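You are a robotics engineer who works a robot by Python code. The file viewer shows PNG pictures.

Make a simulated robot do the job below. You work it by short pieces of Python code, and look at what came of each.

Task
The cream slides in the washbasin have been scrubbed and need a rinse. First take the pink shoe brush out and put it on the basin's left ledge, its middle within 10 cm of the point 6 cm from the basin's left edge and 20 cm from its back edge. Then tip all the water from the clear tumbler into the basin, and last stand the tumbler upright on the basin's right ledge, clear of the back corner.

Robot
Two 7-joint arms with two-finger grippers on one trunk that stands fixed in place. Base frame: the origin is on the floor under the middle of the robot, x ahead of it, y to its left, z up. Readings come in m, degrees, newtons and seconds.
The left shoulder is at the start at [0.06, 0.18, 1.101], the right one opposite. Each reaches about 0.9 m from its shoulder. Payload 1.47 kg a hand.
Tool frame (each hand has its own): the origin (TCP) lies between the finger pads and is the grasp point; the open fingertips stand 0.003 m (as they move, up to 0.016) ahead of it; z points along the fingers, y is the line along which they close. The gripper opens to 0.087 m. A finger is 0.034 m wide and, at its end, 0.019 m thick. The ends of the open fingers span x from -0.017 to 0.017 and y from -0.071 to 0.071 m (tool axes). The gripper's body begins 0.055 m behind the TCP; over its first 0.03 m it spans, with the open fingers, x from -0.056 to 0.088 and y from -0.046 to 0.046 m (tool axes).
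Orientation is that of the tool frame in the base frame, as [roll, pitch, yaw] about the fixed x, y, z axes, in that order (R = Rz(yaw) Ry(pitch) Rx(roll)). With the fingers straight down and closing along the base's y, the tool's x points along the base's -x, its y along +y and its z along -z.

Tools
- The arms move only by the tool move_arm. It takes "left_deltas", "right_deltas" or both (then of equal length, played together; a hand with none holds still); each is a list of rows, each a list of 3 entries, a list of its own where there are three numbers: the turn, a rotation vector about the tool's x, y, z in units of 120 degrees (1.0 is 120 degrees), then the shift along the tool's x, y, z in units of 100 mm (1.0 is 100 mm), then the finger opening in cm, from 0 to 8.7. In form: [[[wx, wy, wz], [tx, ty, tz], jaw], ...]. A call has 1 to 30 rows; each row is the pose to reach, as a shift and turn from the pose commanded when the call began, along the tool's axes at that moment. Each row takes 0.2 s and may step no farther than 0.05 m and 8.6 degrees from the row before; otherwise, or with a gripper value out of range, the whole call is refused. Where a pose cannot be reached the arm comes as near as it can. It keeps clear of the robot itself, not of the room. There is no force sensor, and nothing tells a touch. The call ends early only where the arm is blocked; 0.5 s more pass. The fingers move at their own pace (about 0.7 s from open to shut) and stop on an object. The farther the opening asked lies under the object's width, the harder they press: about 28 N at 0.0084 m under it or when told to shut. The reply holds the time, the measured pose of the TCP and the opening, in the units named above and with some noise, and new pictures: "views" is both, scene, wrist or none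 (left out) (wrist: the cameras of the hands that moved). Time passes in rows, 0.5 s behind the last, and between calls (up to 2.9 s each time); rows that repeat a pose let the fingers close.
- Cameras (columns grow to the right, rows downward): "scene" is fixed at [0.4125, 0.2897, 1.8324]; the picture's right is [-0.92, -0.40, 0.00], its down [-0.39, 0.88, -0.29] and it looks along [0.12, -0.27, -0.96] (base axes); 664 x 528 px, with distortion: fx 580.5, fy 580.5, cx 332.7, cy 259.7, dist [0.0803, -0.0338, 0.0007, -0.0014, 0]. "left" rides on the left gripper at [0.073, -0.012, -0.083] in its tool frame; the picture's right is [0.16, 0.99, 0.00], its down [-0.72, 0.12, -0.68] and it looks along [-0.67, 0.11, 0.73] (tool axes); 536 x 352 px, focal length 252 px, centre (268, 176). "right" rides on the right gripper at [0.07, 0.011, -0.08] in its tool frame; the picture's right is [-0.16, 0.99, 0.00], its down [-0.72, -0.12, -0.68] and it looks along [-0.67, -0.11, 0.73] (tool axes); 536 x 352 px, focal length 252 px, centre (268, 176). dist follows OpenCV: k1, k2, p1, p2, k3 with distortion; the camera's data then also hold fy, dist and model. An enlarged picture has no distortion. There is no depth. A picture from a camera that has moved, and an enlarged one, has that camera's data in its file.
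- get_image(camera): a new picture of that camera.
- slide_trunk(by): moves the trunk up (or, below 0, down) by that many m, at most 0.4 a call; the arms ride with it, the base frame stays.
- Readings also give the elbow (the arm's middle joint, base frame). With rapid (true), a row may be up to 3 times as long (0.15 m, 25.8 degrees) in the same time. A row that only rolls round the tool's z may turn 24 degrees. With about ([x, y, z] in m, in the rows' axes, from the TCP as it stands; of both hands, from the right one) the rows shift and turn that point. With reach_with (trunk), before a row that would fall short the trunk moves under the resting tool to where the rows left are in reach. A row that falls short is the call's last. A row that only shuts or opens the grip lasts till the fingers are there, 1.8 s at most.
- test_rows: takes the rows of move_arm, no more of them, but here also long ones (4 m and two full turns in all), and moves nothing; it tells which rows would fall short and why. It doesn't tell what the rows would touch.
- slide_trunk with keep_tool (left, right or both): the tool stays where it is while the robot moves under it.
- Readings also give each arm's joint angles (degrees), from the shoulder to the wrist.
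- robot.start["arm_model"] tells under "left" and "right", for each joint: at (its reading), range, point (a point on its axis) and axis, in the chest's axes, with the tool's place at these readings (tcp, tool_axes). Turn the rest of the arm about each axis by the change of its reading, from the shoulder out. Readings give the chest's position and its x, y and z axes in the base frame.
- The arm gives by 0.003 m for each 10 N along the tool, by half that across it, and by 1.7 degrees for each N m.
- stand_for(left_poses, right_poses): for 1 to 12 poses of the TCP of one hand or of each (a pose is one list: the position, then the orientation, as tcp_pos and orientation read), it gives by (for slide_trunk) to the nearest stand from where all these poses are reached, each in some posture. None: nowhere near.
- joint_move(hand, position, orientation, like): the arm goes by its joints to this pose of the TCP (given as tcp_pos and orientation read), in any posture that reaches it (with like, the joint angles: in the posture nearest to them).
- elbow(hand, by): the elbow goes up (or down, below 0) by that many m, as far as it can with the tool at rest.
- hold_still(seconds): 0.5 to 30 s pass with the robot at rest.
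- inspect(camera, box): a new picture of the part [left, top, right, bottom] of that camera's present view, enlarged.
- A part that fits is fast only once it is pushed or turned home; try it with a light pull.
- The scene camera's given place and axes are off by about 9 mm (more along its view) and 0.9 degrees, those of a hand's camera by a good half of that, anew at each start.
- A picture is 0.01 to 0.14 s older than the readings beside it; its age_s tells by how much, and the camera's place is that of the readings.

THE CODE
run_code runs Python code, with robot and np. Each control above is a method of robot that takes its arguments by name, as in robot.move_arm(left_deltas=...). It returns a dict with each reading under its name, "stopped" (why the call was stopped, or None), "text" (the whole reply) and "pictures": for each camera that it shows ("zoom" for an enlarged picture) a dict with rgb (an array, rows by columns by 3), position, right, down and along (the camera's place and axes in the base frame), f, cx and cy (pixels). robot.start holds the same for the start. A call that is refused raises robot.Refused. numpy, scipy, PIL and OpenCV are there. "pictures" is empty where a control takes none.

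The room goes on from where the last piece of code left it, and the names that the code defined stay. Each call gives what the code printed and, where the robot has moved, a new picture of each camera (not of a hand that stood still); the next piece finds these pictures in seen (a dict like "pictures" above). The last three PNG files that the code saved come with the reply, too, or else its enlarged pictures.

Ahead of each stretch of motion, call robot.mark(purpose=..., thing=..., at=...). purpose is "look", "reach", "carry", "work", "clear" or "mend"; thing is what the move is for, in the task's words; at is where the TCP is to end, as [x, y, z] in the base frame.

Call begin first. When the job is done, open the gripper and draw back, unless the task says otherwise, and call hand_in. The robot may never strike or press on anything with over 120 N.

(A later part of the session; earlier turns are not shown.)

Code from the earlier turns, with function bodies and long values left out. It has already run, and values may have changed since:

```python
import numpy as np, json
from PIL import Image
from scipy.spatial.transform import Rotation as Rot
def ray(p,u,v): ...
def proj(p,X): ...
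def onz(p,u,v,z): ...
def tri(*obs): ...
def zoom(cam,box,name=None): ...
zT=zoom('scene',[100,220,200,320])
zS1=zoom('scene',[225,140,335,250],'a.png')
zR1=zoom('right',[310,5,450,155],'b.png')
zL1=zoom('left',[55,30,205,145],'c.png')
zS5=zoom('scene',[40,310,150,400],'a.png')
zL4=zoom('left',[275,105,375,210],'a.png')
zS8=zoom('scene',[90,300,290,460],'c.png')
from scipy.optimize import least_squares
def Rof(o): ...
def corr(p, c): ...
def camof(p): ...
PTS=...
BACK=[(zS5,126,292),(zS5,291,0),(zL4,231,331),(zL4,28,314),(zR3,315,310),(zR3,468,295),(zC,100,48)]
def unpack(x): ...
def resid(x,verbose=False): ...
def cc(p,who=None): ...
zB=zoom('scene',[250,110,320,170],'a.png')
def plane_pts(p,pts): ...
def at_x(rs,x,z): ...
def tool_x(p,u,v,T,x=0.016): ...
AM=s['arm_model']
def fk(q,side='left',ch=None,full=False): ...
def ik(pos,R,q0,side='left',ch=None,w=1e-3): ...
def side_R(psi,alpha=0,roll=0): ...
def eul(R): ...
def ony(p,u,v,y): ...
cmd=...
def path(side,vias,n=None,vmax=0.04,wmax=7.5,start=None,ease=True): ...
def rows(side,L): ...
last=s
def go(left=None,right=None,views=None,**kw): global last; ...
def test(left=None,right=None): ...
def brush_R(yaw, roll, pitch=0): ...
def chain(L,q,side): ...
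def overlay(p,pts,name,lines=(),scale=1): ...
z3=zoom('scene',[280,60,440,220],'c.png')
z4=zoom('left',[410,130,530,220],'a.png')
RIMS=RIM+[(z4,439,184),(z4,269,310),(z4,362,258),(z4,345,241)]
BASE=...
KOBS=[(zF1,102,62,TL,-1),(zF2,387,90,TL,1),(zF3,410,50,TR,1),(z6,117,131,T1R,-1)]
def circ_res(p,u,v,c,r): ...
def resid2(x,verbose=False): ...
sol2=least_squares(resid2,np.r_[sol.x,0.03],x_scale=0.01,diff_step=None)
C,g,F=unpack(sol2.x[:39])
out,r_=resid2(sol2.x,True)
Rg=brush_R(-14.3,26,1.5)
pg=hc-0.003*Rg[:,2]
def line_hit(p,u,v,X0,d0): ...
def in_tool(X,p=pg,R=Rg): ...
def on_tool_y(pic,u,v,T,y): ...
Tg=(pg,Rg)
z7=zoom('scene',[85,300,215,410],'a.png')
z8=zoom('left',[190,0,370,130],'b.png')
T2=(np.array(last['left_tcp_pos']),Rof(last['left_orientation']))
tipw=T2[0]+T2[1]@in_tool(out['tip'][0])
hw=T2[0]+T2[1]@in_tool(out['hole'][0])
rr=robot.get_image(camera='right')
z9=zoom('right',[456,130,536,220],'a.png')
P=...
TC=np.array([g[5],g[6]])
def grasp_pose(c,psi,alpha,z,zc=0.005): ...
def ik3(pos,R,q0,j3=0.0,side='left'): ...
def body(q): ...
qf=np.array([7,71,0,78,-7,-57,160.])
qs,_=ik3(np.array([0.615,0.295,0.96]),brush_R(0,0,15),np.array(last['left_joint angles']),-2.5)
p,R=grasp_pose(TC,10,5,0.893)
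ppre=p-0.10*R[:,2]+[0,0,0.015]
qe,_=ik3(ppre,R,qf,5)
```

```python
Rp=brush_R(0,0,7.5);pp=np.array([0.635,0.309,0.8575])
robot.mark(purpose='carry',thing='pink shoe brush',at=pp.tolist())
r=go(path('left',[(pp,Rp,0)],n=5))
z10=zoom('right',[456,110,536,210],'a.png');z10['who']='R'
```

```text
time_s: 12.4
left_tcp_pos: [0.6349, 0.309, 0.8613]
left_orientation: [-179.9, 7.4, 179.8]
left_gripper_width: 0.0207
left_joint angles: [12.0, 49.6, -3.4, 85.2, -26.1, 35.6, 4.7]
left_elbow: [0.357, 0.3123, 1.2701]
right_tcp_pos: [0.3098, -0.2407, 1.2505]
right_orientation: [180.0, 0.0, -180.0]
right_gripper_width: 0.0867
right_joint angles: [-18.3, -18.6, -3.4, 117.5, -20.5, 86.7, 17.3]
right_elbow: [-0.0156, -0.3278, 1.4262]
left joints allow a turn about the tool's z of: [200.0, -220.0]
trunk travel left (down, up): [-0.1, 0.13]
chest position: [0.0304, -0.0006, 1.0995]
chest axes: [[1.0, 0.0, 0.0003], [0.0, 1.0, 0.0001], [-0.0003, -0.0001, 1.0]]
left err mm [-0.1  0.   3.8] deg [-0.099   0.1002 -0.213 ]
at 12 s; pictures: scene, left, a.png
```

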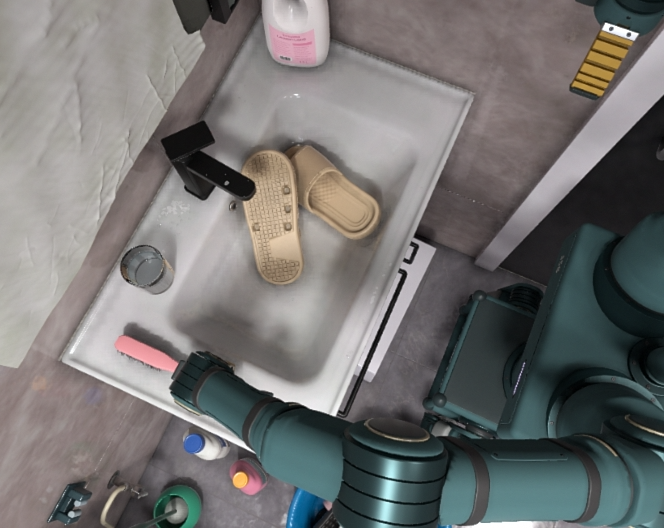

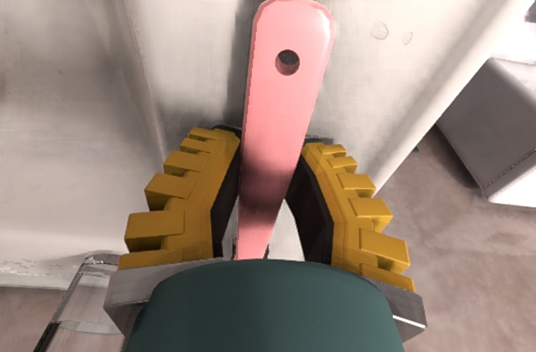

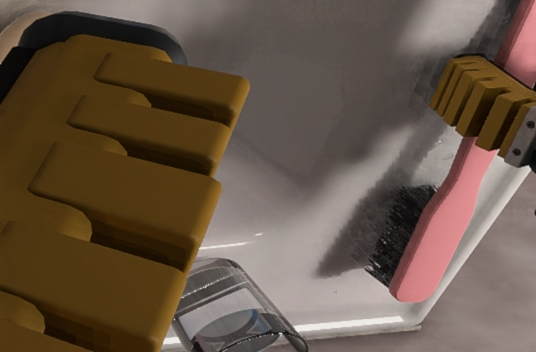

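```python
p1=pp+[0,0,0.005]
up=np.array([0.60,0.295,0.975])
robot.mark(purpose='clear',thing='pink shoe brush',at=up.tolist())
L=[(p1,Rp,1.6),(p1,Rp,4.5)]+path('left',[(p1+[-0.004,0,0.04],Rp,5.5),(up,brush_R(0,0,16),8.7)],start=(p1,Rp,4.5),n=6)
r=go(L)
z11=zoom('scene',[85,290,285,450],'a.png')
```

```text
time_s: 14.7
left_tcp_pos: [0.5996, 0.2952, 0.9748]
left_orientation: [180.0, 15.8, 179.8]
left_gripper_width: 0.0872
left_joint angles: [7.0, 31.0, -4.3, 100.9, -27.4, 31.2, 8.1]
left_elbow: [0.2754, 0.3104, 1.3649]
right_tcp_pos: [0.3103, -0.2406, 1.2503]
right_orientation: [180.0, 0.0, -180.0]
right_gripper_width: 0.0867
right_joint angles: [-18.3, -18.6, -3.4, 117.5, -20.5, 86.7, 17.3]
right_elbow: [-0.0156, -0.3278, 1.4262]
left joints allow a turn about the tool's z of: [210.0, -230.0]
trunk travel left (down, up): [-0.1, 0.13]
chest position: [0.0309, -0.0004, 1.0994]
chest axes: [[1.0, 0.0, -0.0002], [0.0, 1.0, -0.0001], [0.0002, 0.0001, 1.0]]
left err mm [-0.4  0.2 -0.2] deg [ 0.0003  0.2    -0.2   ]
at 15 s; pictures: scene, left, a.png
```

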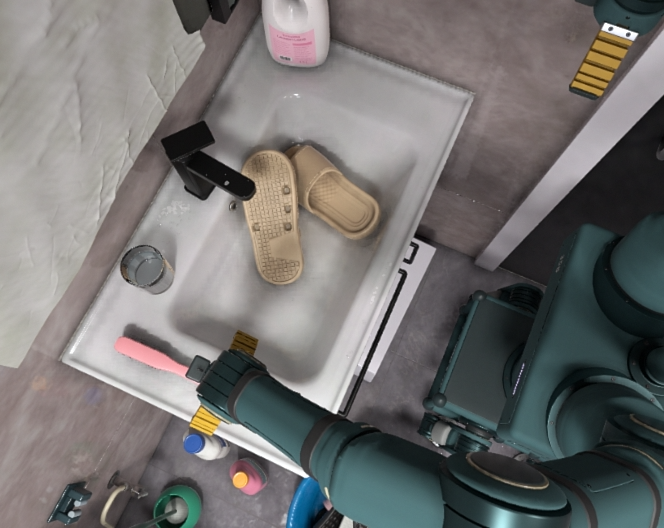

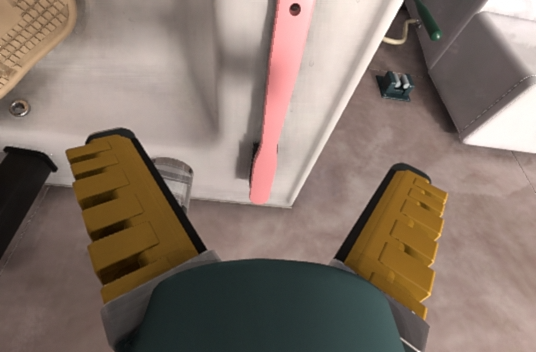

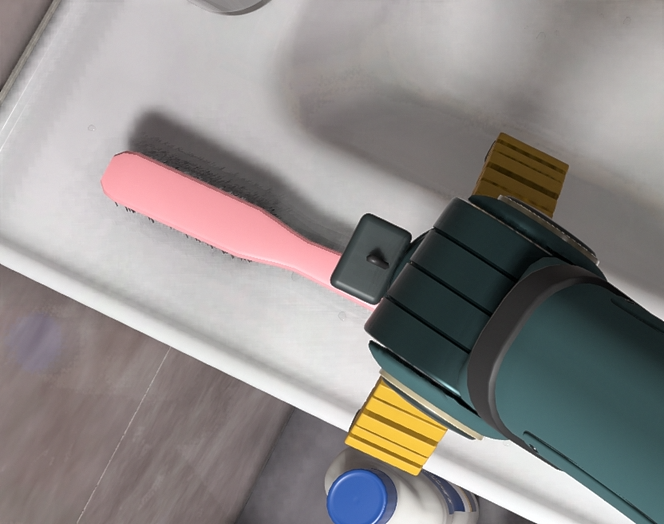

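```python
L2=seen['left'];L2['who']='L';S2=seen['scene']
zd=zoom('left',[200,0,400,215],'a.png');zd['who']='L'
print('brush tip',tri((cc(z11),104,177),(cc(L2),259,204)),'hole',onz(cc(L2),295,9,0.852))
qs=np.array(last['left_joint angles'])
Rpre=side_R(5,9);ppre=np.array([0.68,0.168,0.925])
qe,e=ik3(ppre,Rpre,qf,5);print(qe.round(1),e,eul(Rpre))
for t in np.linspace(0,1,11):
    p_,R_,P_,B_=body(qs+(qe-qs)*t);print(round(t,1),p_.round(3),'minz',B_[:,2].min().round(3),B_[B_[:,2].argmin()].round(3),'maxx',B_[:,0].max().round(3),'miny',B_[:,1].min().round(3),'wrist',P_[5].round(3))
```

```text
brush tip (array([0.8105, 0.3126, 0.8848]), [0.0001, 0.0001]) hole [0.5815 0.3077 0.852 ]
[  7.4  55.7   5.  112.    3.9 -71.1 154.9] 8.433022278742686e-12 [180. -81.   5.]
0.0 [0.6   0.295 0.975] minz 0.966 [0.585 0.222 0.966] maxx 0.637 miny 0.222 wrist [0.548 0.295 1.16 ]
0.1 [0.623 0.266 0.96 ] minz 0.937 [0.593 0.331 0.937] maxx 0.656 miny 0.191 wrist [0.548 0.28  1.137]
0.2 [0.642 0.24  0.949] minz 0.912 [0.601 0.29  0.912] maxx 0.689 miny 0.17 wrist [0.547 0.266 1.114]
0.3 [0.659 0.217 0.941] minz 0.892 [0.611 0.247 0.892] maxx 0.713 miny 0.15 wrist [0.545 0.251 1.092]
0.4 [0.673 0.198 0.935] minz 0.879 [0.624 0.204 0.879] maxx 0.728 miny 0.121 wrist [0.541 0.237 1.07 ]
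0.5 [0.683 0.183 0.932] minz 0.869 [0.644 0.198 0.869] maxx 0.735 miny 0.106 wrist [0.536 0.222 1.049]
0.6 [0.69  0.173 0.929] minz 0.864 [0.654 0.163 0.864] maxx 0.735 miny 0.102 wrist [0.529 0.208 1.029]
0.7 [0.694 0.167 0.928] minz 0.866 [0.665 0.134 0.866] maxx 0.731 miny 0.107 wrist [0.522 0.193 1.009]
0.8 [0.693 0.164 0.926] minz 0.875 [0.676 0.112 0.875] maxx 0.72 miny 0.093 wrist [0.512 0.179 0.99 ]
0.9 [0.689 0.165 0.926] minz 0.889 [0.618 0.18  0.889] maxx 0.702 miny 0.09 wrist [0.502 0.165 0.972]
1.0 [0.68  0.168 0.925] minz 0.88 [0.612 0.162 0.88 ] maxx 0.694 miny 0.095 wrist [0.491 0.151 0.955]
at 15 s; pictures: a.png
```

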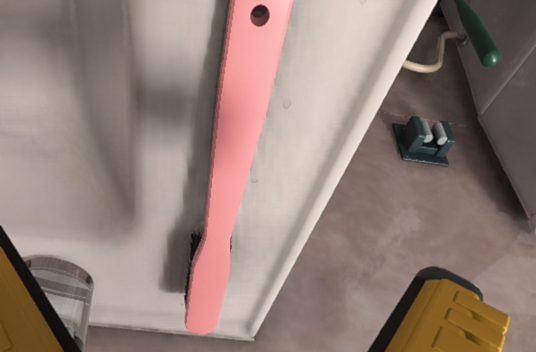

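```python
pt,Rt=grasp_pose(TC,5,5,0.894)
robot.mark(purpose='reach',thing='clear tumbler',at=pt.tolist())
r=robot.joint_move(hand='left',position=ppre.tolist(),orientation=eul(Rpre).tolist(),like=qe.tolist());last=r
print(r['text']);cmd['left']=(ppre,Rpre,8.7)
print((np.array(r['left_tcp_pos'])-ppre)*1000,np.degrees(Rot.from_matrix(Rof(r['left_orientation'])@Rpre.T).as_rotvec()))
```

```text
time_s: 18.3
left_tcp_pos: [0.6798, 0.168, 0.9255]
left_orientation: [178.8, -80.8, 6.3]
left_gripper_width: 0.0872
left_joint angles: [8.5, 56.0, 6.5, 111.8, 3.8, -71.2, 153.8]
left_elbow: [0.382, 0.2796, 1.2483]
right_tcp_pos: [0.31, -0.2406, 1.2506]
right_orientation: [180.0, 0.0, -180.0]
right_gripper_width: 0.0867
right_joint angles: [-18.3, -18.6, -3.4, 117.5, -20.5, 86.8, 17.3]
right_elbow: [-0.0156, -0.3278, 1.4262]
trunk travel left (down, up): [-0.1, 0.13]
chest position: [0.0306, -0.0005, 1.0992]
chest axes: [[1.0, 0.0, 0.0001], [0.0, 1.0, 0.0], [-0.0001, 0.0, 1.0]]
[-0.2  0.   0.5] [-0.2086  0.1803  0.1151]
at 18 s; pictures: scene, left
```

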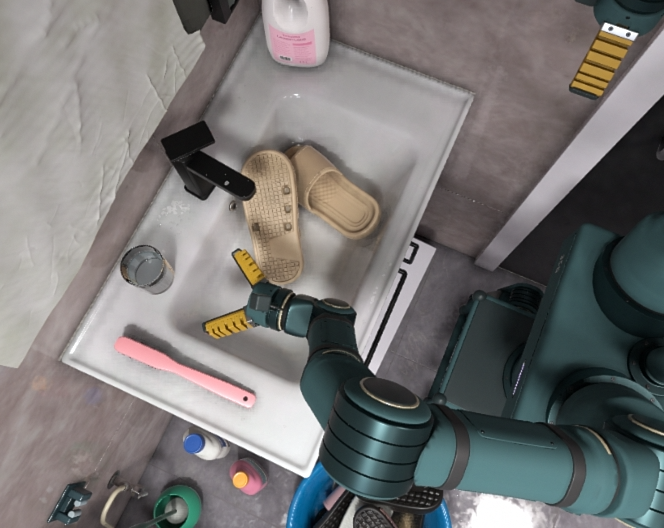

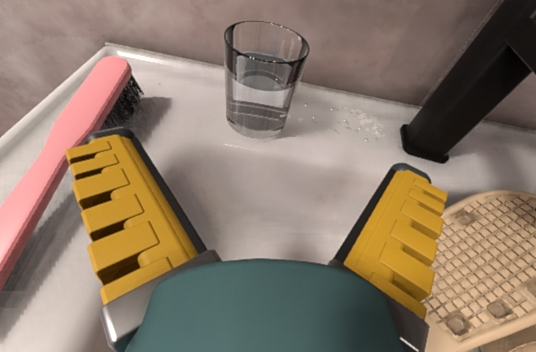

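```python
L3=seen['left'];L3['who']='L';S3=seen['scene'];T3=(np.array(last['left_tcp_pos']),Rof(last['left_orientation']))
def circ(c,r,R=np.eye(3)):
    a=np.linspace(0,2*np.pi,60);return [np.array(c)+R@np.array([r*np.cos(t),r*np.sin(t),0]) for t in a]
z12=zoom('left',[180,10,360,150]);z12['who']='L'
overlay(z12,[],'a.png',lines=[circ([*TC,g[7]],g[8]),circ([*TC,g[0]],0.0302)],scale=2)
z13=zoom('left',[60,20,220,130],'b.png');z13['who']='L'
z14=zoom('scene',[180,220,340,360],'c.png')
```

```text
at 18 s; pictures: a.png, b.png, c.png
```

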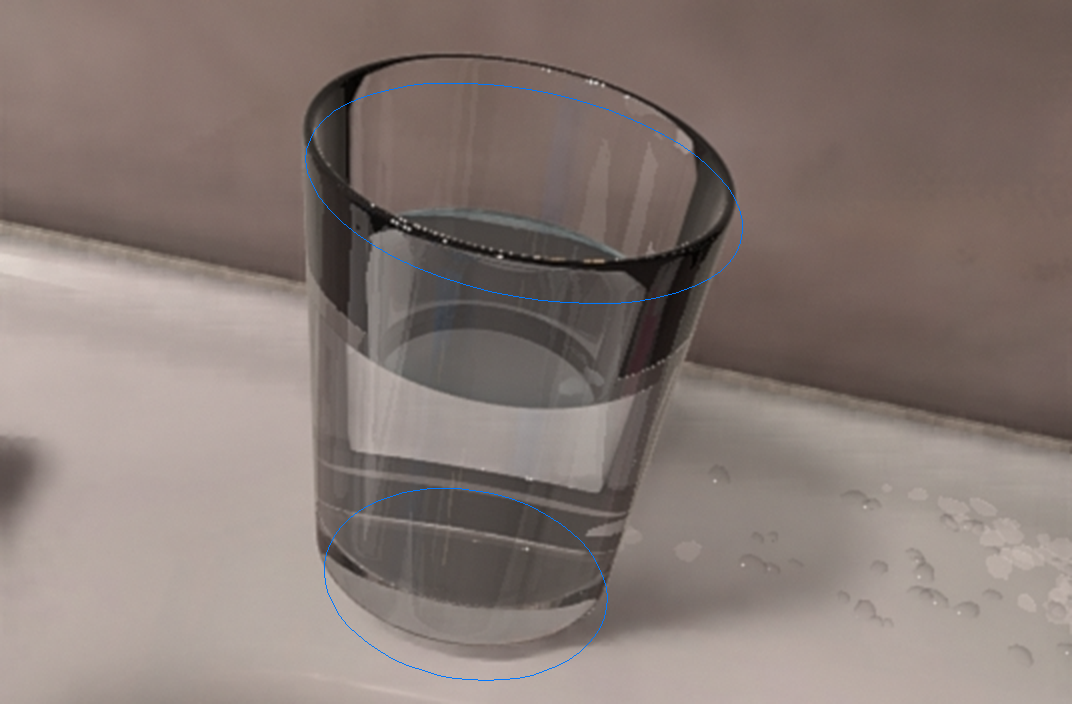

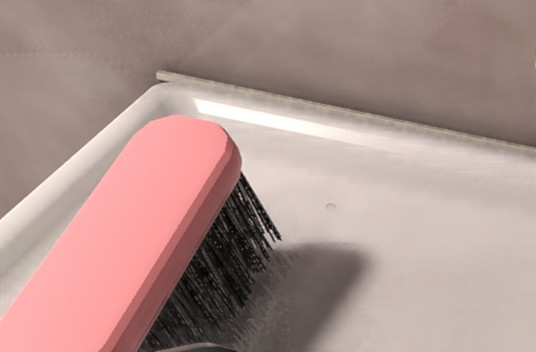

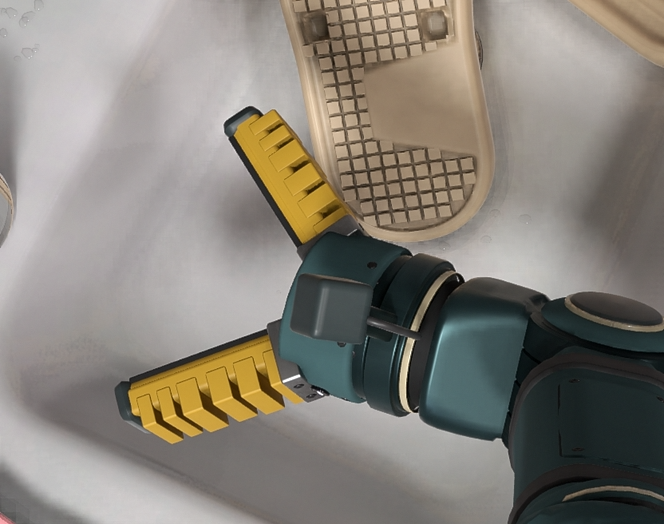

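```python
h=lambda u,v:(u/2-0.5,v/2-0.5)
PTS['caulkL']=[(zS5,126,292),(zL4,231,331),(z4,384,89),(z13,157,76),(zd,253,339)]
PTS['d1']=[(zS8,74,95),(zL4,136,266),(z13,331,207)]
PTS['lug3']=[(zS1,371,412),(zR1,289,148),(zL1,292,146)]
PTS['lug4']=[(z14,315,23),(zR1,308,215),(zL1,350,236),(L3,457,324)]
names=list(PTS)
BACK+= [(z12,*h(0,224)),(z12,*h(1072,441)),(z13,536,149)]
RIMS+=[(z12,*h(304,125)),(z12,*h(450,54)),(z12,*h(736,200)),(z12,*h(600,267))]
BASE+=[(z12,*h(490,645)),(z12,*h(325,570)),(z12,*h(602,605))]
KOBS+=[(z14,271,110,T3,1),(z14,172,443,T3,-1)]
sol3=least_squares(resid2,sol2.x,x_scale=0.01)
C,g,F=unpack(sol3.x[:39]);cov=np.linalg.inv(sol3.jac.T@sol3.jac);sd=np.sqrt(np.diag(cov))
print(sol3.cost,len(sol3.fun))
for k in C: print(k,C[k][:3],np.degrees(C[k][3:]))
print('zl,xb,yr,zc,yaw,tx,ty,tz,tr',g,sd[18:27],'rb',sol3.x[39]);print(F)
out,r_=resid2(sol3.x,True)
for n in out: print(n,out[n])
print(np.round(r_,1))
TC=g[5:7].copy();RB=sol3.x[39]
overlay(z12,[],'a.png',lines=[circ([*TC,g[7]],g[8]),circ([*TC,g[0]],RB),circ([*TC,g[7]-0.027],0.0335)],scale=2)
```

```text
804.7991168387152 250
S [-0.0107 -0.0077 -0.0228] [-0.4645 -0.2106  0.0118]
L [ 0.0037 -0.0032 -0.0032] [ 0.3645 -0.481   0.2358]
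R [ 0.0019  0.0056 -0.0151] [ 0.8278  0.168  -0.2509]
zl,xb,yr,zc,yaw,tx,ty,tz,tr [ 0.8374  0.8931 -0.3921  0.8504 -0.0084  0.8223  0.1805  0.9214  0.0353] [0.0013 0.0017 0.0019 0.0015 0.0023 0.001  0.0004 0.0009 0.0003] rb 0.029935720474685127
[[-0.0178  0.0732 -0.017 ]
 [ 0.0163  0.073  -0.0172]
 [-0.0101  0.0367 -0.0722]
 [ 0.0086  0.0367 -0.0722]]
lug1 (array([ 0.6807, -0.067 ,  0.8414]), [0.0005, 0.0001, 0.0005])
lug2 (array([ 0.6665, -0.0401,  0.8256]), [0.0006, 0.0002, 0.0006])
lug3 (array([ 0.6538, -0.0115,  0.8122]), [0.0007, 0.0004, 0.0008])
lug4 (array([0.689 , 0.0119, 0.8295]), [0.0172, 0.0121, 0.0124, 0.0324])
lug5 (array([ 0.7437, -0.0344,  0.8342]), [0.0007, 0.0007])
over (array([ 0.7713, -0.0105,  0.8036]), [0.0006, 0.0006])
hole (array([ 0.5458, -0.1133,  0.8462]), [0.0015, 0.0017, 0.0032])
caulkL (array([0.8991, 0.3749, 0.8446]), [0.0016, 0.0022, 0.002, 0.003, 0.0017])
tip (array([ 0.7701, -0.1714,  0.8509]), [0.0008, 0.0008, 0.0017, 0.0012])
caulkR (array([ 0.4256, -0.3964,  0.85  ]), [0.0, 0.0])
d1 (array([0.8482, 0.2924, 0.8407]), [0.0009, 0.0014, 0.001])
[ -2.1  -1.5  -2.9  -0.8  -0.4   0.    1.2  -1.1  -1.1   1.1  -1.5   0.7
   0.6   1.9  -5.    2.5   0.5  -0.8  -0.2   0.3  -0.2  -0.   -0.   -0.
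   0.2  -0.2   0.3  -0.5  -0.1  -0.1   0.2  -0.1   0.    0.4   0.3   0.1
  -0.5   0.2  -0.2  -0.    0.3   0.1   0.4  -0.4   0.4   3.5 -13.1   4.5
  -6.5  -5.1  -5.8   6.1  -5.9   5.9  -1.3  20.2 -17.9   0.1  -0.5  -0.1
   0.1   0.5  -0.2  -0.4   0.1  -0.2   0.4  -0.1   0.3   0.5   1.1  -0.4
   0.1   1.4   0.3  -0.3  -2.3  -1.3  -1.   -0.6  -0.5  -1.3   0.7  -1.1
  -1.3   0.9   0.    1.7  -1.3   1.3   0.6  -0.3   1.2  -0.2   0.   -0.1
  -0.    0.3   0.   -0.2  -0.5   0.3   0.1   0.3   0.2  -0.   -0.    0.
   0.    0.    0.   -0.2  -0.7  -0.1  -0.5   1.   -0.3   0.6  -0.3   0.5
   0.8  -0.1   0.2   0.   -0.4  -0.3   0.6   0.6   0.    0.2  -0.5   0.3
  -0.4   0.3  -1.1   0.   -0.6   0.5  -0.1   0.1  -0.3  -0.   -0.3   0.3
  -0.5   0.2   0.6   1.2  -3.1   0.5  -1.2  -0.7  -0.2  -0.1   2.3   0.6
  -0.3  -0.5   0.5  -0.7   0.6  -0.3   0.5  -0.4   0.6  -1.9  -0.1   0.2
   2.    0.4  -0.7   0.6   0.2  -0.4  -0.5  -2.3  -0.4  -0.4   0.3   1.3
  -2.4   0.6   0.5   1.6  -0.5  -1.2   2.1  -0.8  -1.3   1.4  -2.1   1.4
  -0.8   0.8   0.1   1.   -2.5   0.6   0.1   1.9   1.   -0.2  -0.   -1.7
   0.    1.7   1.8  -0.8   0.2  -1.4   0.1   0.5   0.4  -0.2  -0.7  -1.9
   0.1   0.6   0.4  -0.1  -0.2  -1.9   0.1   4.4   3.    1.3  -3.7   2.8
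   0.    0.1   0.2   0.2   1.7   0.6   0.6  -2.8  -2.5  -0.2   0.9  13.9
  -0.6  -0.8  -0.7   1.6  -0.4   0.5  -1.1  -1.5  -0.1  -0. ]
at 18 s; pictures: a.png
```

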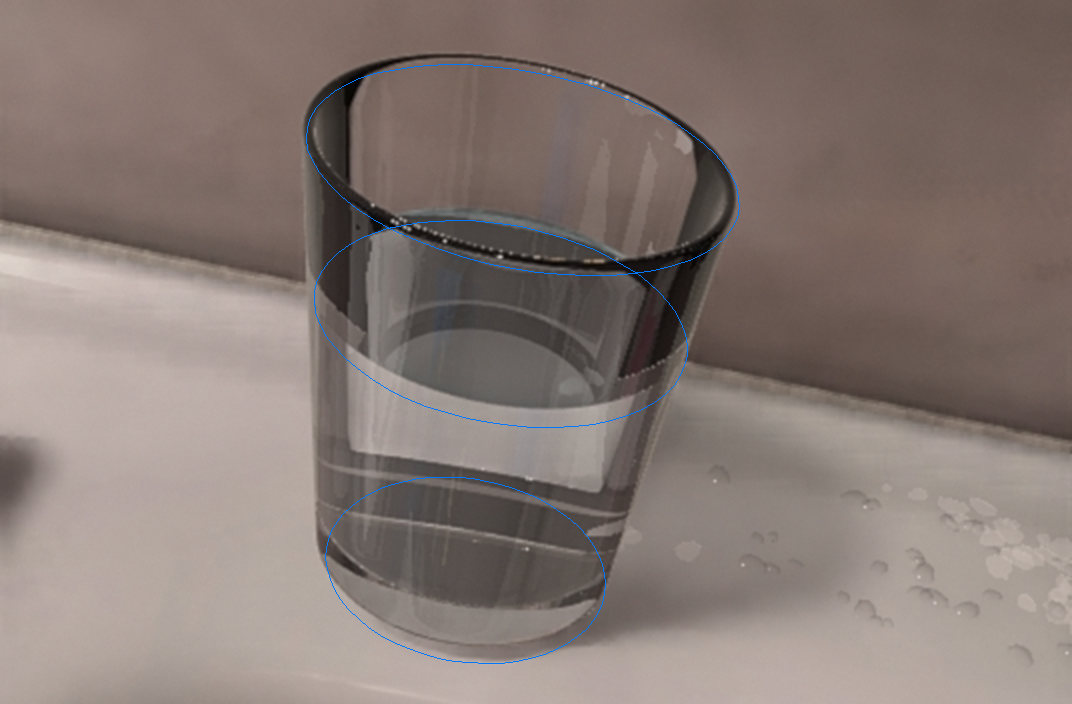

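```python
PTS['lug4']=[(z14,315,23),(zR1,308,215),(zL1,350,236)]
KOBS=KOBS[:4]
sol3=least_squares(resid2,sol2.x,x_scale=0.01,loss='soft_l1',f_scale=1.5)
C,g,F=unpack(sol3.x[:39]);cov=np.linalg.inv(sol3.jac.T@sol3.jac);sd=np.sqrt(np.diag(cov))
print(sol3.cost,len(sol3.fun))
for k in C: print(k,C[k][:3],np.degrees(C[k][3:]))
print('zl,xb,yr,zc,yaw,tx,ty,tz,tr',g,sd[18:27],'rb',sol3.x[39]);print(F)
out,r_=resid2(sol3.x,True)
for n in out: print(n,out[n])
print(np.round(r_,1))
TC=g[5:7].copy();RB=sol3.x[39]
overlay(z12,[],'a.png',lines=[circ([*TC,g[7]],g[8]),circ([*TC,g[0]],RB),circ([*TC,g[7]-0.025],0.0335)],scale=2)
```

```text
30.139428691982836 241
S [-0.0014 -0.0033 -0.0201] [-0.2299 -0.8713 -0.1329]
L [ 0.0018 -0.0053 -0.0044] [-0.0905 -0.1046  0.3197]
R [ 0.0008  0.0004 -0.0121] [-0.0192  0.3215 -0.142 ]
zl,xb,yr,zc,yaw,tx,ty,tz,tr [ 0.8396  0.8986 -0.3934  0.8478 -0.0057  0.8233  0.1814  0.9228  0.0355] [0.0016 0.002  0.0022 0.0018 0.0026 0.0013 0.0005 0.0012 0.0003] rb 0.03070334219925186
[[-0.0175  0.0733 -0.0112]
 [ 0.0168  0.0732 -0.0113]
 [-0.0095  0.0365 -0.068 ]
 [ 0.0092  0.0365 -0.068 ]]
lug1 (array([ 0.6847, -0.0671,  0.8377]), [0.0003, 0.0005, 0.0002])
lug2 (array([ 0.6706, -0.0402,  0.8216]), [0.0003, 0.0007, 0.0009])
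lug3 (array([ 0.658 , -0.0114,  0.808 ]), [0.0005, 0.0003, 0.0004])
lug4 (array([0.7145, 0.0122, 0.8042]), [0.0016, 0.0013, 0.0004])
lug5 (array([ 0.7481, -0.0344,  0.8312]), [0.0011, 0.0011])
over (array([ 0.7758, -0.0098,  0.8004]), [0.0003, 0.0003])
hole (array([ 0.5483, -0.1131,  0.8422]), [0.0004, 0.0008, 0.0008])
caulkL (array([0.9   , 0.3765, 0.8465]), [0.0007, 0.001, 0.0006, 0.0007, 0.0012])
tip (array([ 0.7746, -0.1714,  0.8485]), [0.0001, 0.0007, 0.0009, 0.0007])
caulkR (array([ 0.4311, -0.3965,  0.8466]), [0.0004, 0.0004])
d1 (array([0.8516, 0.2946, 0.8389]), [0.0002, 0.0001, 0.0002])
[-0.3 -0.7 -2.5 -0.4 -1.6 -0.2  0.6 -1.8 -1.5 -0.3 -0.3  1.   0.3  0.1
 -4.  -0.1  1.  -0.4  0.1  0.2 -0.  -0.  -0.4 -0.1  0.   0.1 -0.1 -0.2
 -0.1 -0.   0.2 -0.6 -0.1  0.2  0.6 -0.2 -0.3  0.2 -0.1  0.  -0.2 -0.1
  0.3  0.   0.1 -0.7 -1.2  0.1  0.2  0.9  0.5  0.2  0.3  0.   0.2 -0.9
 -0.2  0.2  0.9 -0.3 -0.2  0.1 -0.1  0.2 -0.1  0.2  0.3  0.1 -0.  -0.5
  0.4 -0.   0.3 -0.5 -0.2 -0.4 -0.5 -0.2 -0.5 -0.2 -0.7  0.3 -0.1  0.4
 -0.3  0.5  0.1  0.4  0.   0.9 -0.  -0.   0.  -0.1  0.2 -0.1 -0.2 -0.2
  0.1  0.1  0.1  0.2  0.3  0.2 -0.1 -0.2 -0.2 -0.  -0.1 -0.1 -0.1  0.
 -0.1  0.   0.   0.1  0.1  0.4 -0.  -0.3 -0.  -0.6 -0.2  0.3  0.5 -0.
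  0.2 -0.4  0.2 -0.4  0.1 -0.9 -0.  -0.4  0.3  0.3  0.   0.1 -0.2 -0.
  0.1 -0.3 -0.1 -0.5  0.2 -1.3  1.8 -0.7  0.3  0.1 -0.7  1.6 -0.   0.4
 -0.2  0.2 -0.2  1.4 -1.2 -0.2 -0.3  0.2 -0.4 -0.4  0.3  0.6 -0.   0.3
  0.1  0.4 -0.3 -0.3 -0.1 -0.3  0.4 -0.3 -0.4 -0.7 -0.4 -0.  -0.  -0.6
 -0.2  0.7 -0.5 -1.7  1.2 -0.2 -0.2 -0.1 -0.2  0.1  1.  -1.   0.4  0.7
  0.6 -0.1  0.2  0.2 -0.3  0.   0.1  0.6 -0.3  0.1  0.   0.   0.  -0.3
  0.2 -0.3 -0.  -0.1  0.2 -0.3  0.2  0.   0.   0.  -0.3 -0.2 -0.1  0.3
 -0.3 -0.1 -0.1 -0.3 -0.3  0.5  0.2  0.2 -0.5 -0.2  1.6 -0.1  0.1 -0.4
 -0.3 -0.1 -0. ]
at 18 s; pictures: a.png
```

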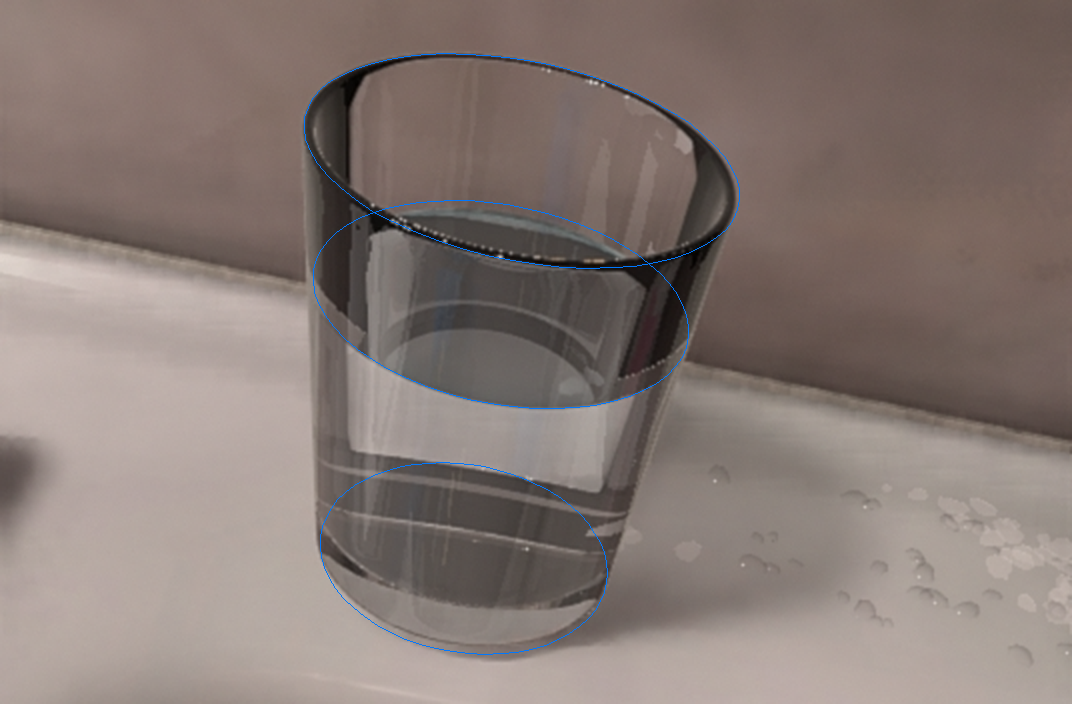

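```python
pt,Rt=grasp_pose(TC,5,3,0.897,zc=0.001)
robot.mark(purpose='reach',thing='clear tumbler',at=pt.tolist())
L=path('left',[(pt-0.06*Rt[:,2]+[0,0,0.002],side_R(5,4),8.7),(pt,Rt,8.7)],n=8)
test(L)
r=go(L)
```

```text
every row is in reach
time_s: 20.2
left_tcp_pos: [0.8222, 0.1816, 0.8964]
left_orientation: [-177.7, -86.8, 2.7]
left_gripper_width: 0.0872
left_joint angles: [9.0, 72.4, 6.1, 74.7, -1.4, -55.7, 154.8]
left_elbow: [0.4142, 0.2553, 1.1528]
right_tcp_pos: [0.3102, -0.2407, 1.2504]
right_orientation: [180.0, 0.0, -180.0]
right_gripper_width: 0.0867
right_joint angles: [-18.3, -18.6, -3.4, 117.4, -20.5, 86.8, 17.3]
right_elbow: [-0.0156, -0.3278, 1.4262]
left joints allow a turn about the tool's z of: [360.0, -100.0]
trunk travel left (down, up): [-0.1, 0.13]
chest position: [0.0301, -0.0006, 1.1015]
chest axes: [[1.0, 0.0, -0.0001], [0.0, 1.0, 0.0], [0.0001, 0.0, 1.0]]
left err mm [-0.1519  0.2627 -0.6523] deg [ 0.1107  0.2079 -0.0034]
at 20 s; pictures: scene, left
```

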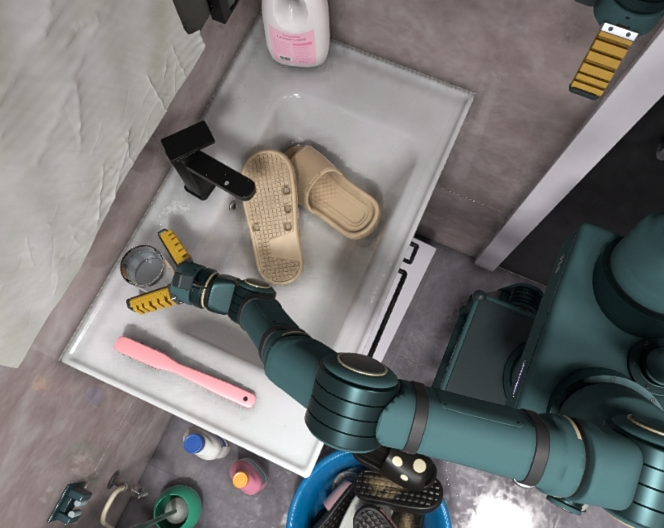

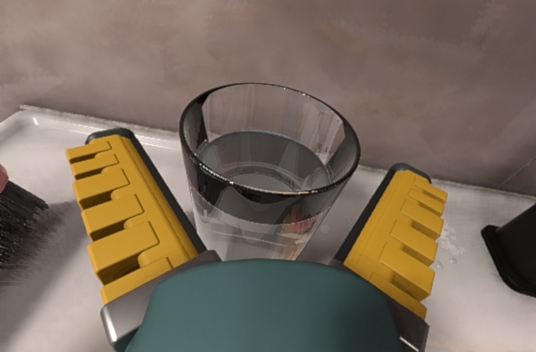

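```python
def Tnow(): return (np.array(last['left_tcp_pos']),Rof(last['left_orientation']))
T4=Tnow()
z15=zoom('left',[150,60,390,220]);z15['who']='L'
overlay(z15,[],'a.png',lines=[circ([*TC,g[7]],g[8]),circ([*TC,g[7]-0.025],0.0335)],scale=2)
z16=zoom('scene',[105,215,225,325],'b.png')
print(T4[1].T@(np.array([*TC,0.897])-T4[0]))
```

```text
[0.0007 0.0003 0.0011]
at 20 s; pictures: a.png, b.png
```

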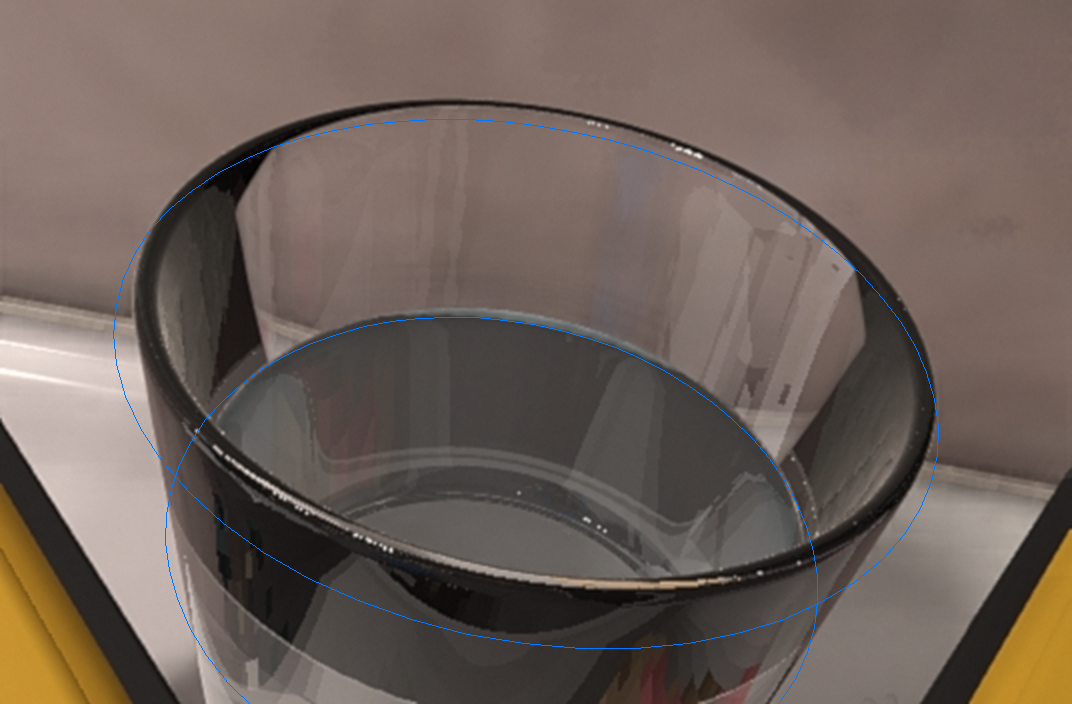

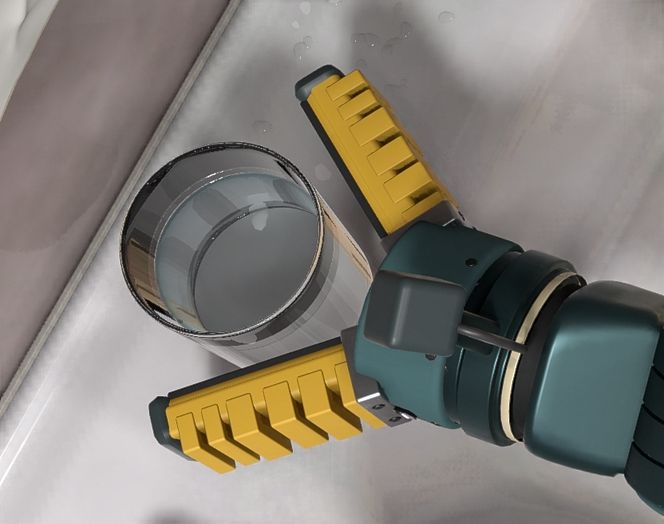

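```python
def fitrim(obs,z0=None,r0=None):
    def f(x):
        return [circ_res(cc(p),u,v,[x[0],x[1],x[2]],x[3])/0.0005 for p,u,v in obs]+[(x[2]-g[7])/(z0 or 1),(x[3]-0.0355)/(r0 or 1)]
    r=least_squares(f,[*TC,g[7],0.0355],x_scale=0.01);return r.x,np.round(r.fun,1)
print(fitrim([(zT,176,245),(zT,292,129),(zT,400,225),(zT,283,346)],0.0001))
o1=[(z16,120,250),(z16,225,141),(z16,324,228),(z16,218,337)]
o2=[(z15,*h(134,290)),(z15,*h(450,99)),(z15,*h(936,405)),(z15,*h(640,596))]
print(fitrim(o1,0.0001));print(fitrim(o2,0.0001));print(fitrim(o1+o2))
z17=zoom('scene',[100,220,200,320])
im=np.hstack([zT['rgb'][60:440,120:520],z17['rgb'][60:440,120:520]]);Image.fromarray(im).save('a.png')
```

```text
(array([0.8236, 0.1814, 0.9228, 0.0358]), array([-0.3,  0.3, -0.3,  0.3,  0. ,  0. ]))
(array([0.8236, 0.1812, 0.9228, 0.0358]), array([-0.1,  0.1, -0.1,  0.1,  0. ,  0. ]))
(array([0.8282, 0.1812, 0.9228, 0.0358]), array([ 0.1, -0.1,  0.1, -0.1,  0. ,  0. ]))
(array([0.8234, 0.1814, 0.9252, 0.0349]), array([ 0. ,  0.6,  2.8,  2.4, -2.2,  0.3, -1.3, -3.1,  0. , -0. ]))
at 20 s; pictures: a.png
```

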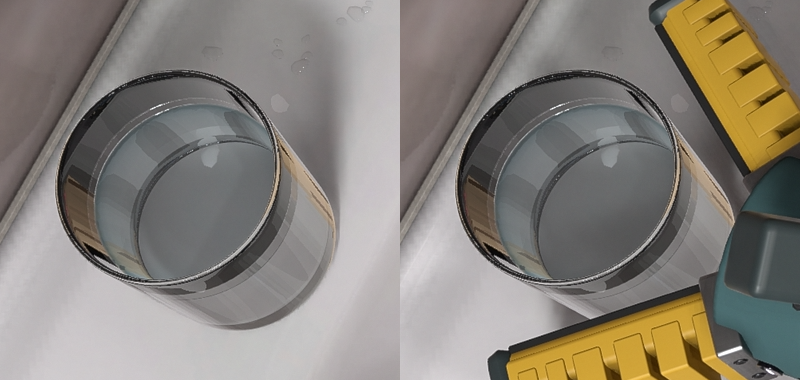

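```python
robot.mark(purpose='reach',thing='clear tumbler',at=pt.tolist())
r=go([(pt,Rt,0.0)])
z18=zoom('left',[150,60,390,220]);z18['who']='L'
overlay(z18,[],'a.png',lines=[circ([0.8282,0.1812,g[7]],0.0358)],scale=2)
z19=zoom('scene',[105,215,225,325],'b.png')
```

```text
time_s: 21.5
left_tcp_pos: [0.8218, 0.1816, 0.8964]
left_orientation: [177.5, -86.9, 7.5]
left_gripper_width: 0.0668
left_joint angles: [9.0, 72.4, 6.2, 74.7, -1.4, -55.8, 155.0]
left_elbow: [0.415, 0.2545, 1.1519]
right_tcp_pos: [0.3101, -0.2406, 1.2504]
right_orientation: [180.0, 0.0, -180.0]
right_gripper_width: 0.0867
right_joint angles: [-18.3, -18.6, -3.4, 117.4, -20.5, 86.8, 17.3]
right_elbow: [-0.0156, -0.3278, 1.4262]
left joints allow a turn about the tool's z of: [360.0, -100.0]
trunk travel left (down, up): [-0.1, 0.13]
chest position: [0.03, -0.0006, 1.1015]
chest axes: [[1.0, 0.0, 0.0], [0.0, 1.0, 0.0], [0.0, 0.0, 1.0]]
left err mm [-0.5519  0.2627 -0.6523] deg [-0.1431  0.0849  0.0035]
at 22 s; pictures: scene, left, a.png, b.png
```

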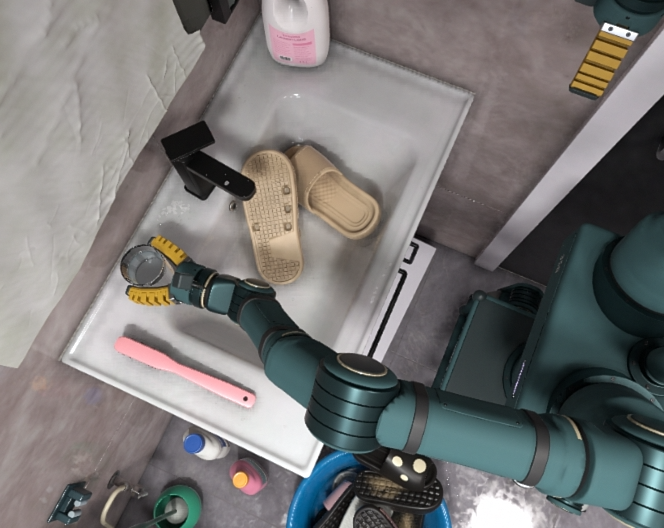

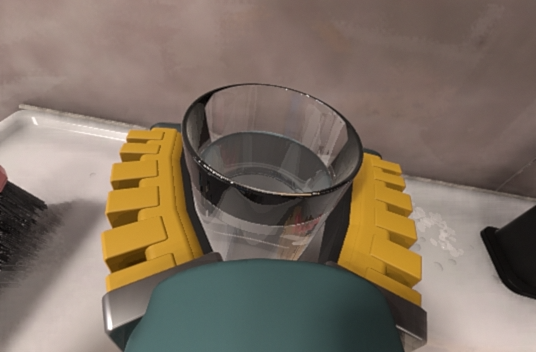

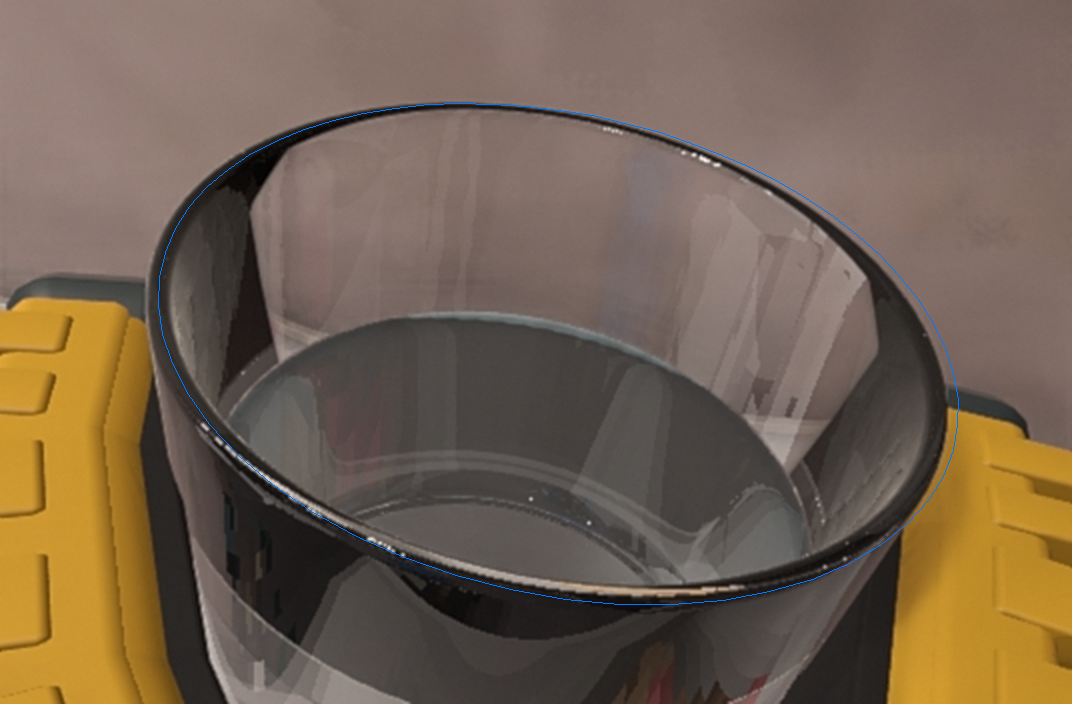

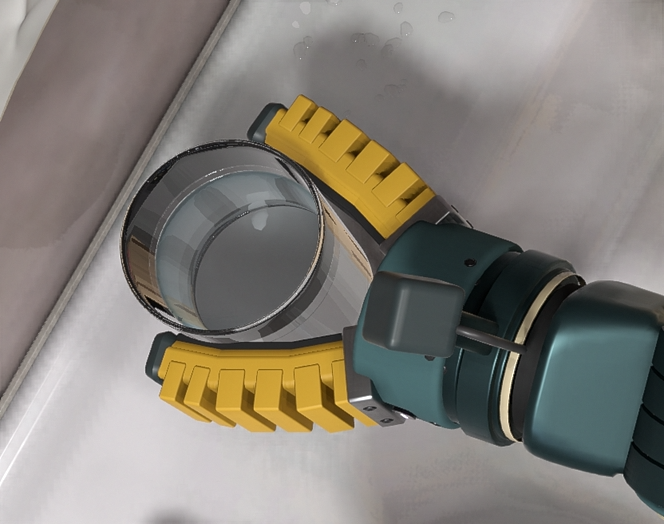

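```python
Tg2=(pt.copy(),Rt.copy())
ctr_t=Rt.T@(np.array([0.825,0.181,0.897])-pt);ax_t=Rt.T@np.array([0,0,1.]);print(ctr_t,ax_t)
Hrim=0.026;Hbase=-0.057;Rr=0.0357
def pour_pose(phi,lip,psi=-25):
    Rw=Rot.from_euler('x',phi,degrees=True).as_matrix();R0_=side_R(psi,3)
    lip0=R0_@(ctr_t+Hrim*ax_t)+np.array([0,-Rr,0])
    return np.array(lip)-Rw@lip0,Rw@R0_
def lip_at(phi): return np.array([0.648,np.interp(phi,[0,40,90,125],[0.085,0.078,0.07,0.07]),np.interp(phi,[0,40,90,125],[0.945,0.915,0.88,0.872])])
def tumbler_pts(p,R):
    a=R@ax_t;c=p+R@ctr_t;e1=R[:,1];e2=np.cross(a,e1);t=np.linspace(0,2*np.pi,24)[:,None]
    return np.vstack([c+hh*a+rr*(np.cos(t)*e1+np.sin(t)*e2) for hh,rr in ((Hrim,Rr),(-0.015,0.033),(Hbase,0.031))])
def hand_pts(p,R):
    pts=[[x,y,z] for x in(-.017,.017) for y,z in ((-.058,0.01),(.058,0.01),(-.058,-0.03),(.058,-0.03))]+[[0.10,-0.012,-0.1],[0.094,-0.03,-0.08],[0.094,0.005,-0.08],[-0.055,0.015,-0.06],[-0.055,-0.015,-0.06],[-0.055,0,-0.12]]
    return np.array([p+R@np.array(v) for v in pts])
def d_spout(X):
    lo=np.array([0.69,-0.022,0.945]);hi=np.array([0.87,0.025,0.98]);return np.linalg.norm(np.maximum(0,np.maximum(lo-X,X-hi)),axis=1).min()
q=np.array(last['left_joint angles'])
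for phi in (0,20,40,60,80,100,115,125):
    p,R=pour_pose(phi,lip_at(phi));q,e=ik3(p,R,q,6);X=np.vstack([tumbler_pts(p,R),hand_pts(p,R)])
    print(phi,p.round(3),q.round(0),'minz',X[:,2].min().round(3),'spout',d_spout(X).round(3),'wrist',fk(q,full=True)[2][5].round(3))
print('sole outline',[onz(cc(S3),u,v,z).round(3) for u,v,z in [(282,283,0.765),(258,262,0.775),(303,262,0.775),(280,255,0.78),(272,225,0.80)]])
```

```text
[0.0001 0.0006 0.0026] [ 0.9986  0.     -0.0523]
0 [0.646 0.122 0.919] [ 16.  56.   6. 114. -37. -68. 164.] minz 0.862 spout 0.069 wrist [0.472 0.204 0.929]
20 [0.646 0.125 0.918] [ 14.  53.   6. 116. -30. -59. 144.] minz 0.854 spout 0.067 wrist [0.472 0.198 0.956]
40 [0.646 0.123 0.919] [ 11.  50.   6. 117. -18. -53. 121.] minz 0.855 spout 0.067 wrist [0.472 0.179 0.979]
60 [0.646 0.116 0.92 ] [  6.  49.   6. 118.  -1. -52.  95.] minz 0.863 spout 0.066 wrist [0.472 0.148 0.996]
80 [0.646 0.104 0.919] [  1.  51.   6. 117.  15. -55.  69.] minz 0.861 spout 0.057 wrist [0.472 0.108 1.001]
100 [0.646 0.089 0.919] [ -5.  54.   6. 115.  28. -62.  46.] minz 0.86 spout 0.039 wrist [0.472 0.065 0.997]
115 [0.646 0.078 0.919] [ -8.  57.   6. 113.  35. -69.  31.] minz 0.86 spout 0.02 wrist [0.472 0.034 0.988]
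125 [0.646 0.07  0.917] [-10.  59.   6. 111.  38. -74.  22.] minz 0.861 spout 0.01 wrist [0.472 0.015 0.978]
sole outline [array([0.629, 0.085, 0.765]), array([0.688, 0.068, 0.775]), array([0.608, 0.033, 0.775]), array([0.654, 0.039, 0.78 ]), array([ 0.69 , -0.004,  0.8  ])]
at 22 s; pictures: none, as the robot has not moved
```

```python
AZ=8
def pour_pose(phi,lip,psi=-21):
    a=np.array([np.cos(np.radians(AZ)),np.sin(np.radians(AZ)),0]);d=np.array([a[1],-a[0],0])
    Rw=Rot.from_rotvec(a*np.radians(phi)).as_matrix();R0_=side_R(psi,3)
    lip0=R0_@(ctr_t+Hrim*ax_t)+Rr*d
    return np.array(lip)-Rw@lip0,Rw@R0_
def lip_at(phi): return np.array([np.interp(phi,[0,90,120],[0.642,0.638,0.634]),np.interp(phi,[0,40,90,120],[0.085,0.082,0.082,0.088]),np.interp(phi,[0,40,90,120],[0.945,0.913,0.875,0.862])])
q=np.array(last['left_joint angles'])
for phi in (0,20,40,60,80,100,110,120):
    p,R=pour_pose(phi,lip_at(phi));q,e=ik3(p,R,q,6);X=np.vstack([tumbler_pts(p,R),hand_pts(p,R)])
    print(phi,p.round(3),q.round(0),'minz',X[:,2].min().round(3),'spout',d_spout(X).round(3),'wrist',fk(q,full=True)[2][5].round(3))
p0,R0p=pour_pose(0,lip_at(0))
Lc=path('left',[(pt+[-0.006,0,0.022],Rt,0),(np.array([0.74,0.165,0.928]),side_R(-6,3),0),(p0,R0p,0)],vmax=0.022,wmax=4)
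print(len(Lc),[d_spout(np.vstack([tumbler_pts(p,R),hand_pts(p,R)])).round(3) for p,R,j in Lc])
print(np.array([l[0] for l in Lc]))
test(Lc+[(*pour_pose(f,lip_at(f)),0) for f in range(8,121,8)])
```

```text
0 [0.635 0.122 0.919] [ 15.  56.   6. 117. -31. -72. 160.] minz 0.862 spout 0.073 wrist [0.455 0.191 0.929]
20 [0.633 0.127 0.917] [ 13.  52.   6. 119. -23. -62. 141.] minz 0.853 spout 0.074 wrist [0.455 0.187 0.959]
40 [0.632 0.127 0.917] [  9.  49.   6. 121.  -9. -55. 119.] minz 0.852 spout 0.077 wrist [0.456 0.168 0.985]
60 [0.632 0.123 0.917] [  4.  48.   6. 121.   8. -53.  93.] minz 0.86 spout 0.08 wrist [0.46  0.137 1.003]
80 [0.632 0.113 0.915] [ -1.  50.   6. 119.  26. -56.  67.] minz 0.858 spout 0.074 wrist [0.465 0.096 1.008]
100 [0.632 0.103 0.912] [ -7.  54.   6. 115.  40. -63.  45.] minz 0.854 spout 0.06 wrist [0.469 0.053 1.002]
110 [0.632 0.097 0.91 ] [ -9.  56.   6. 113.  45. -68.  35.] minz 0.852 spout 0.05 wrist [0.471 0.033 0.995]
120 [0.631 0.091 0.907] [-11.  59.   6. 111.  48. -73.  26.] minz 0.851 spout 0.039 wrist [0.473 0.013 0.983]
13 [np.float64(0.099), np.float64(0.097), np.float64(0.096), np.float64(0.093), np.float64(0.089), np.float64(0.082), np.float64(0.076), np.float64(0.07), np.float64(0.063), np.float64(0.062), np.float64(0.068), np.float64(0.073), np.float64(0.073)]
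[[0.8218 0.1813 0.902 ]
 [0.8186 0.1813 0.9155]
 [0.809  0.1806 0.9219]
 [0.7901 0.1771 0.9252]
 [0.7666 0.1718 0.9272]
 [0.7438 0.1661 0.928 ]
 [0.7243 0.1603 0.9279]
 [0.7051 0.1537 0.9273]
 [0.6861 0.1463 0.9262]
 [0.6672 0.138  0.9244]
 [0.6495 0.1295 0.9219]
 [0.6385 0.1238 0.9198]
 [0.6348 0.1218 0.9191]]
every row is in reach
at 22 s; pictures: scene
```

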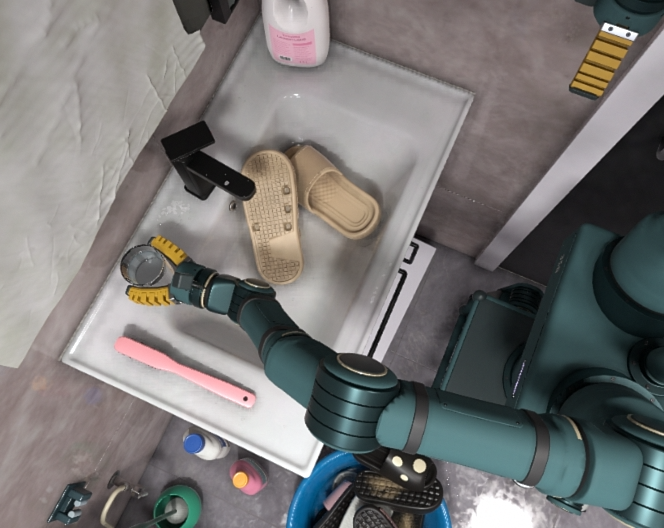

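```python
robot.mark(purpose='carry',thing='clear tumbler',at=p0.tolist())
r=go(Lc)
z20=zoom('left',[150,60,390,220]);z20['who']='L'
Image.fromarray(np.vstack([z18['rgb'],z20['rgb']])).save('a.png')
z21=zoom('scene',[200,220,340,340],'b.png')
```

```text
time_s: 24.4
left_tcp_pos: [0.6355, 0.1222, 0.9188]
left_orientation: [-179.3, -86.9, -21.5]
left_gripper_width: 0.0668
left_joint angles: [20.5, 57.0, 12.1, 116.9, -31.8, -69.0, 155.8]
left_elbow: [0.3663, 0.3355, 1.2233]
right_tcp_pos: [0.3102, -0.2408, 1.2503]
right_orientation: [180.0, 0.0, -180.0]
right_gripper_width: 0.0867
right_joint angles: [-18.3, -18.6, -3.4, 117.5, -20.5, 86.8, 17.3]
right_elbow: [-0.0156, -0.3278, 1.4262]
left joints allow a turn about the tool's z of: [360.0, -130.0]
trunk travel left (down, up): [-0.1, 0.13]
chest position: [0.0302, -0.0007, 1.1019]
chest axes: [[1.0, 0.0, -0.0002], [0.0, 1.0, 0.0001], [0.0002, -0.0001, 1.0]]
left err mm [ 0.7007  0.3835 -0.2523] deg [0.071  0.0797 0.199 ]
at 24 s; pictures: scene, left, a.png, b.png
```

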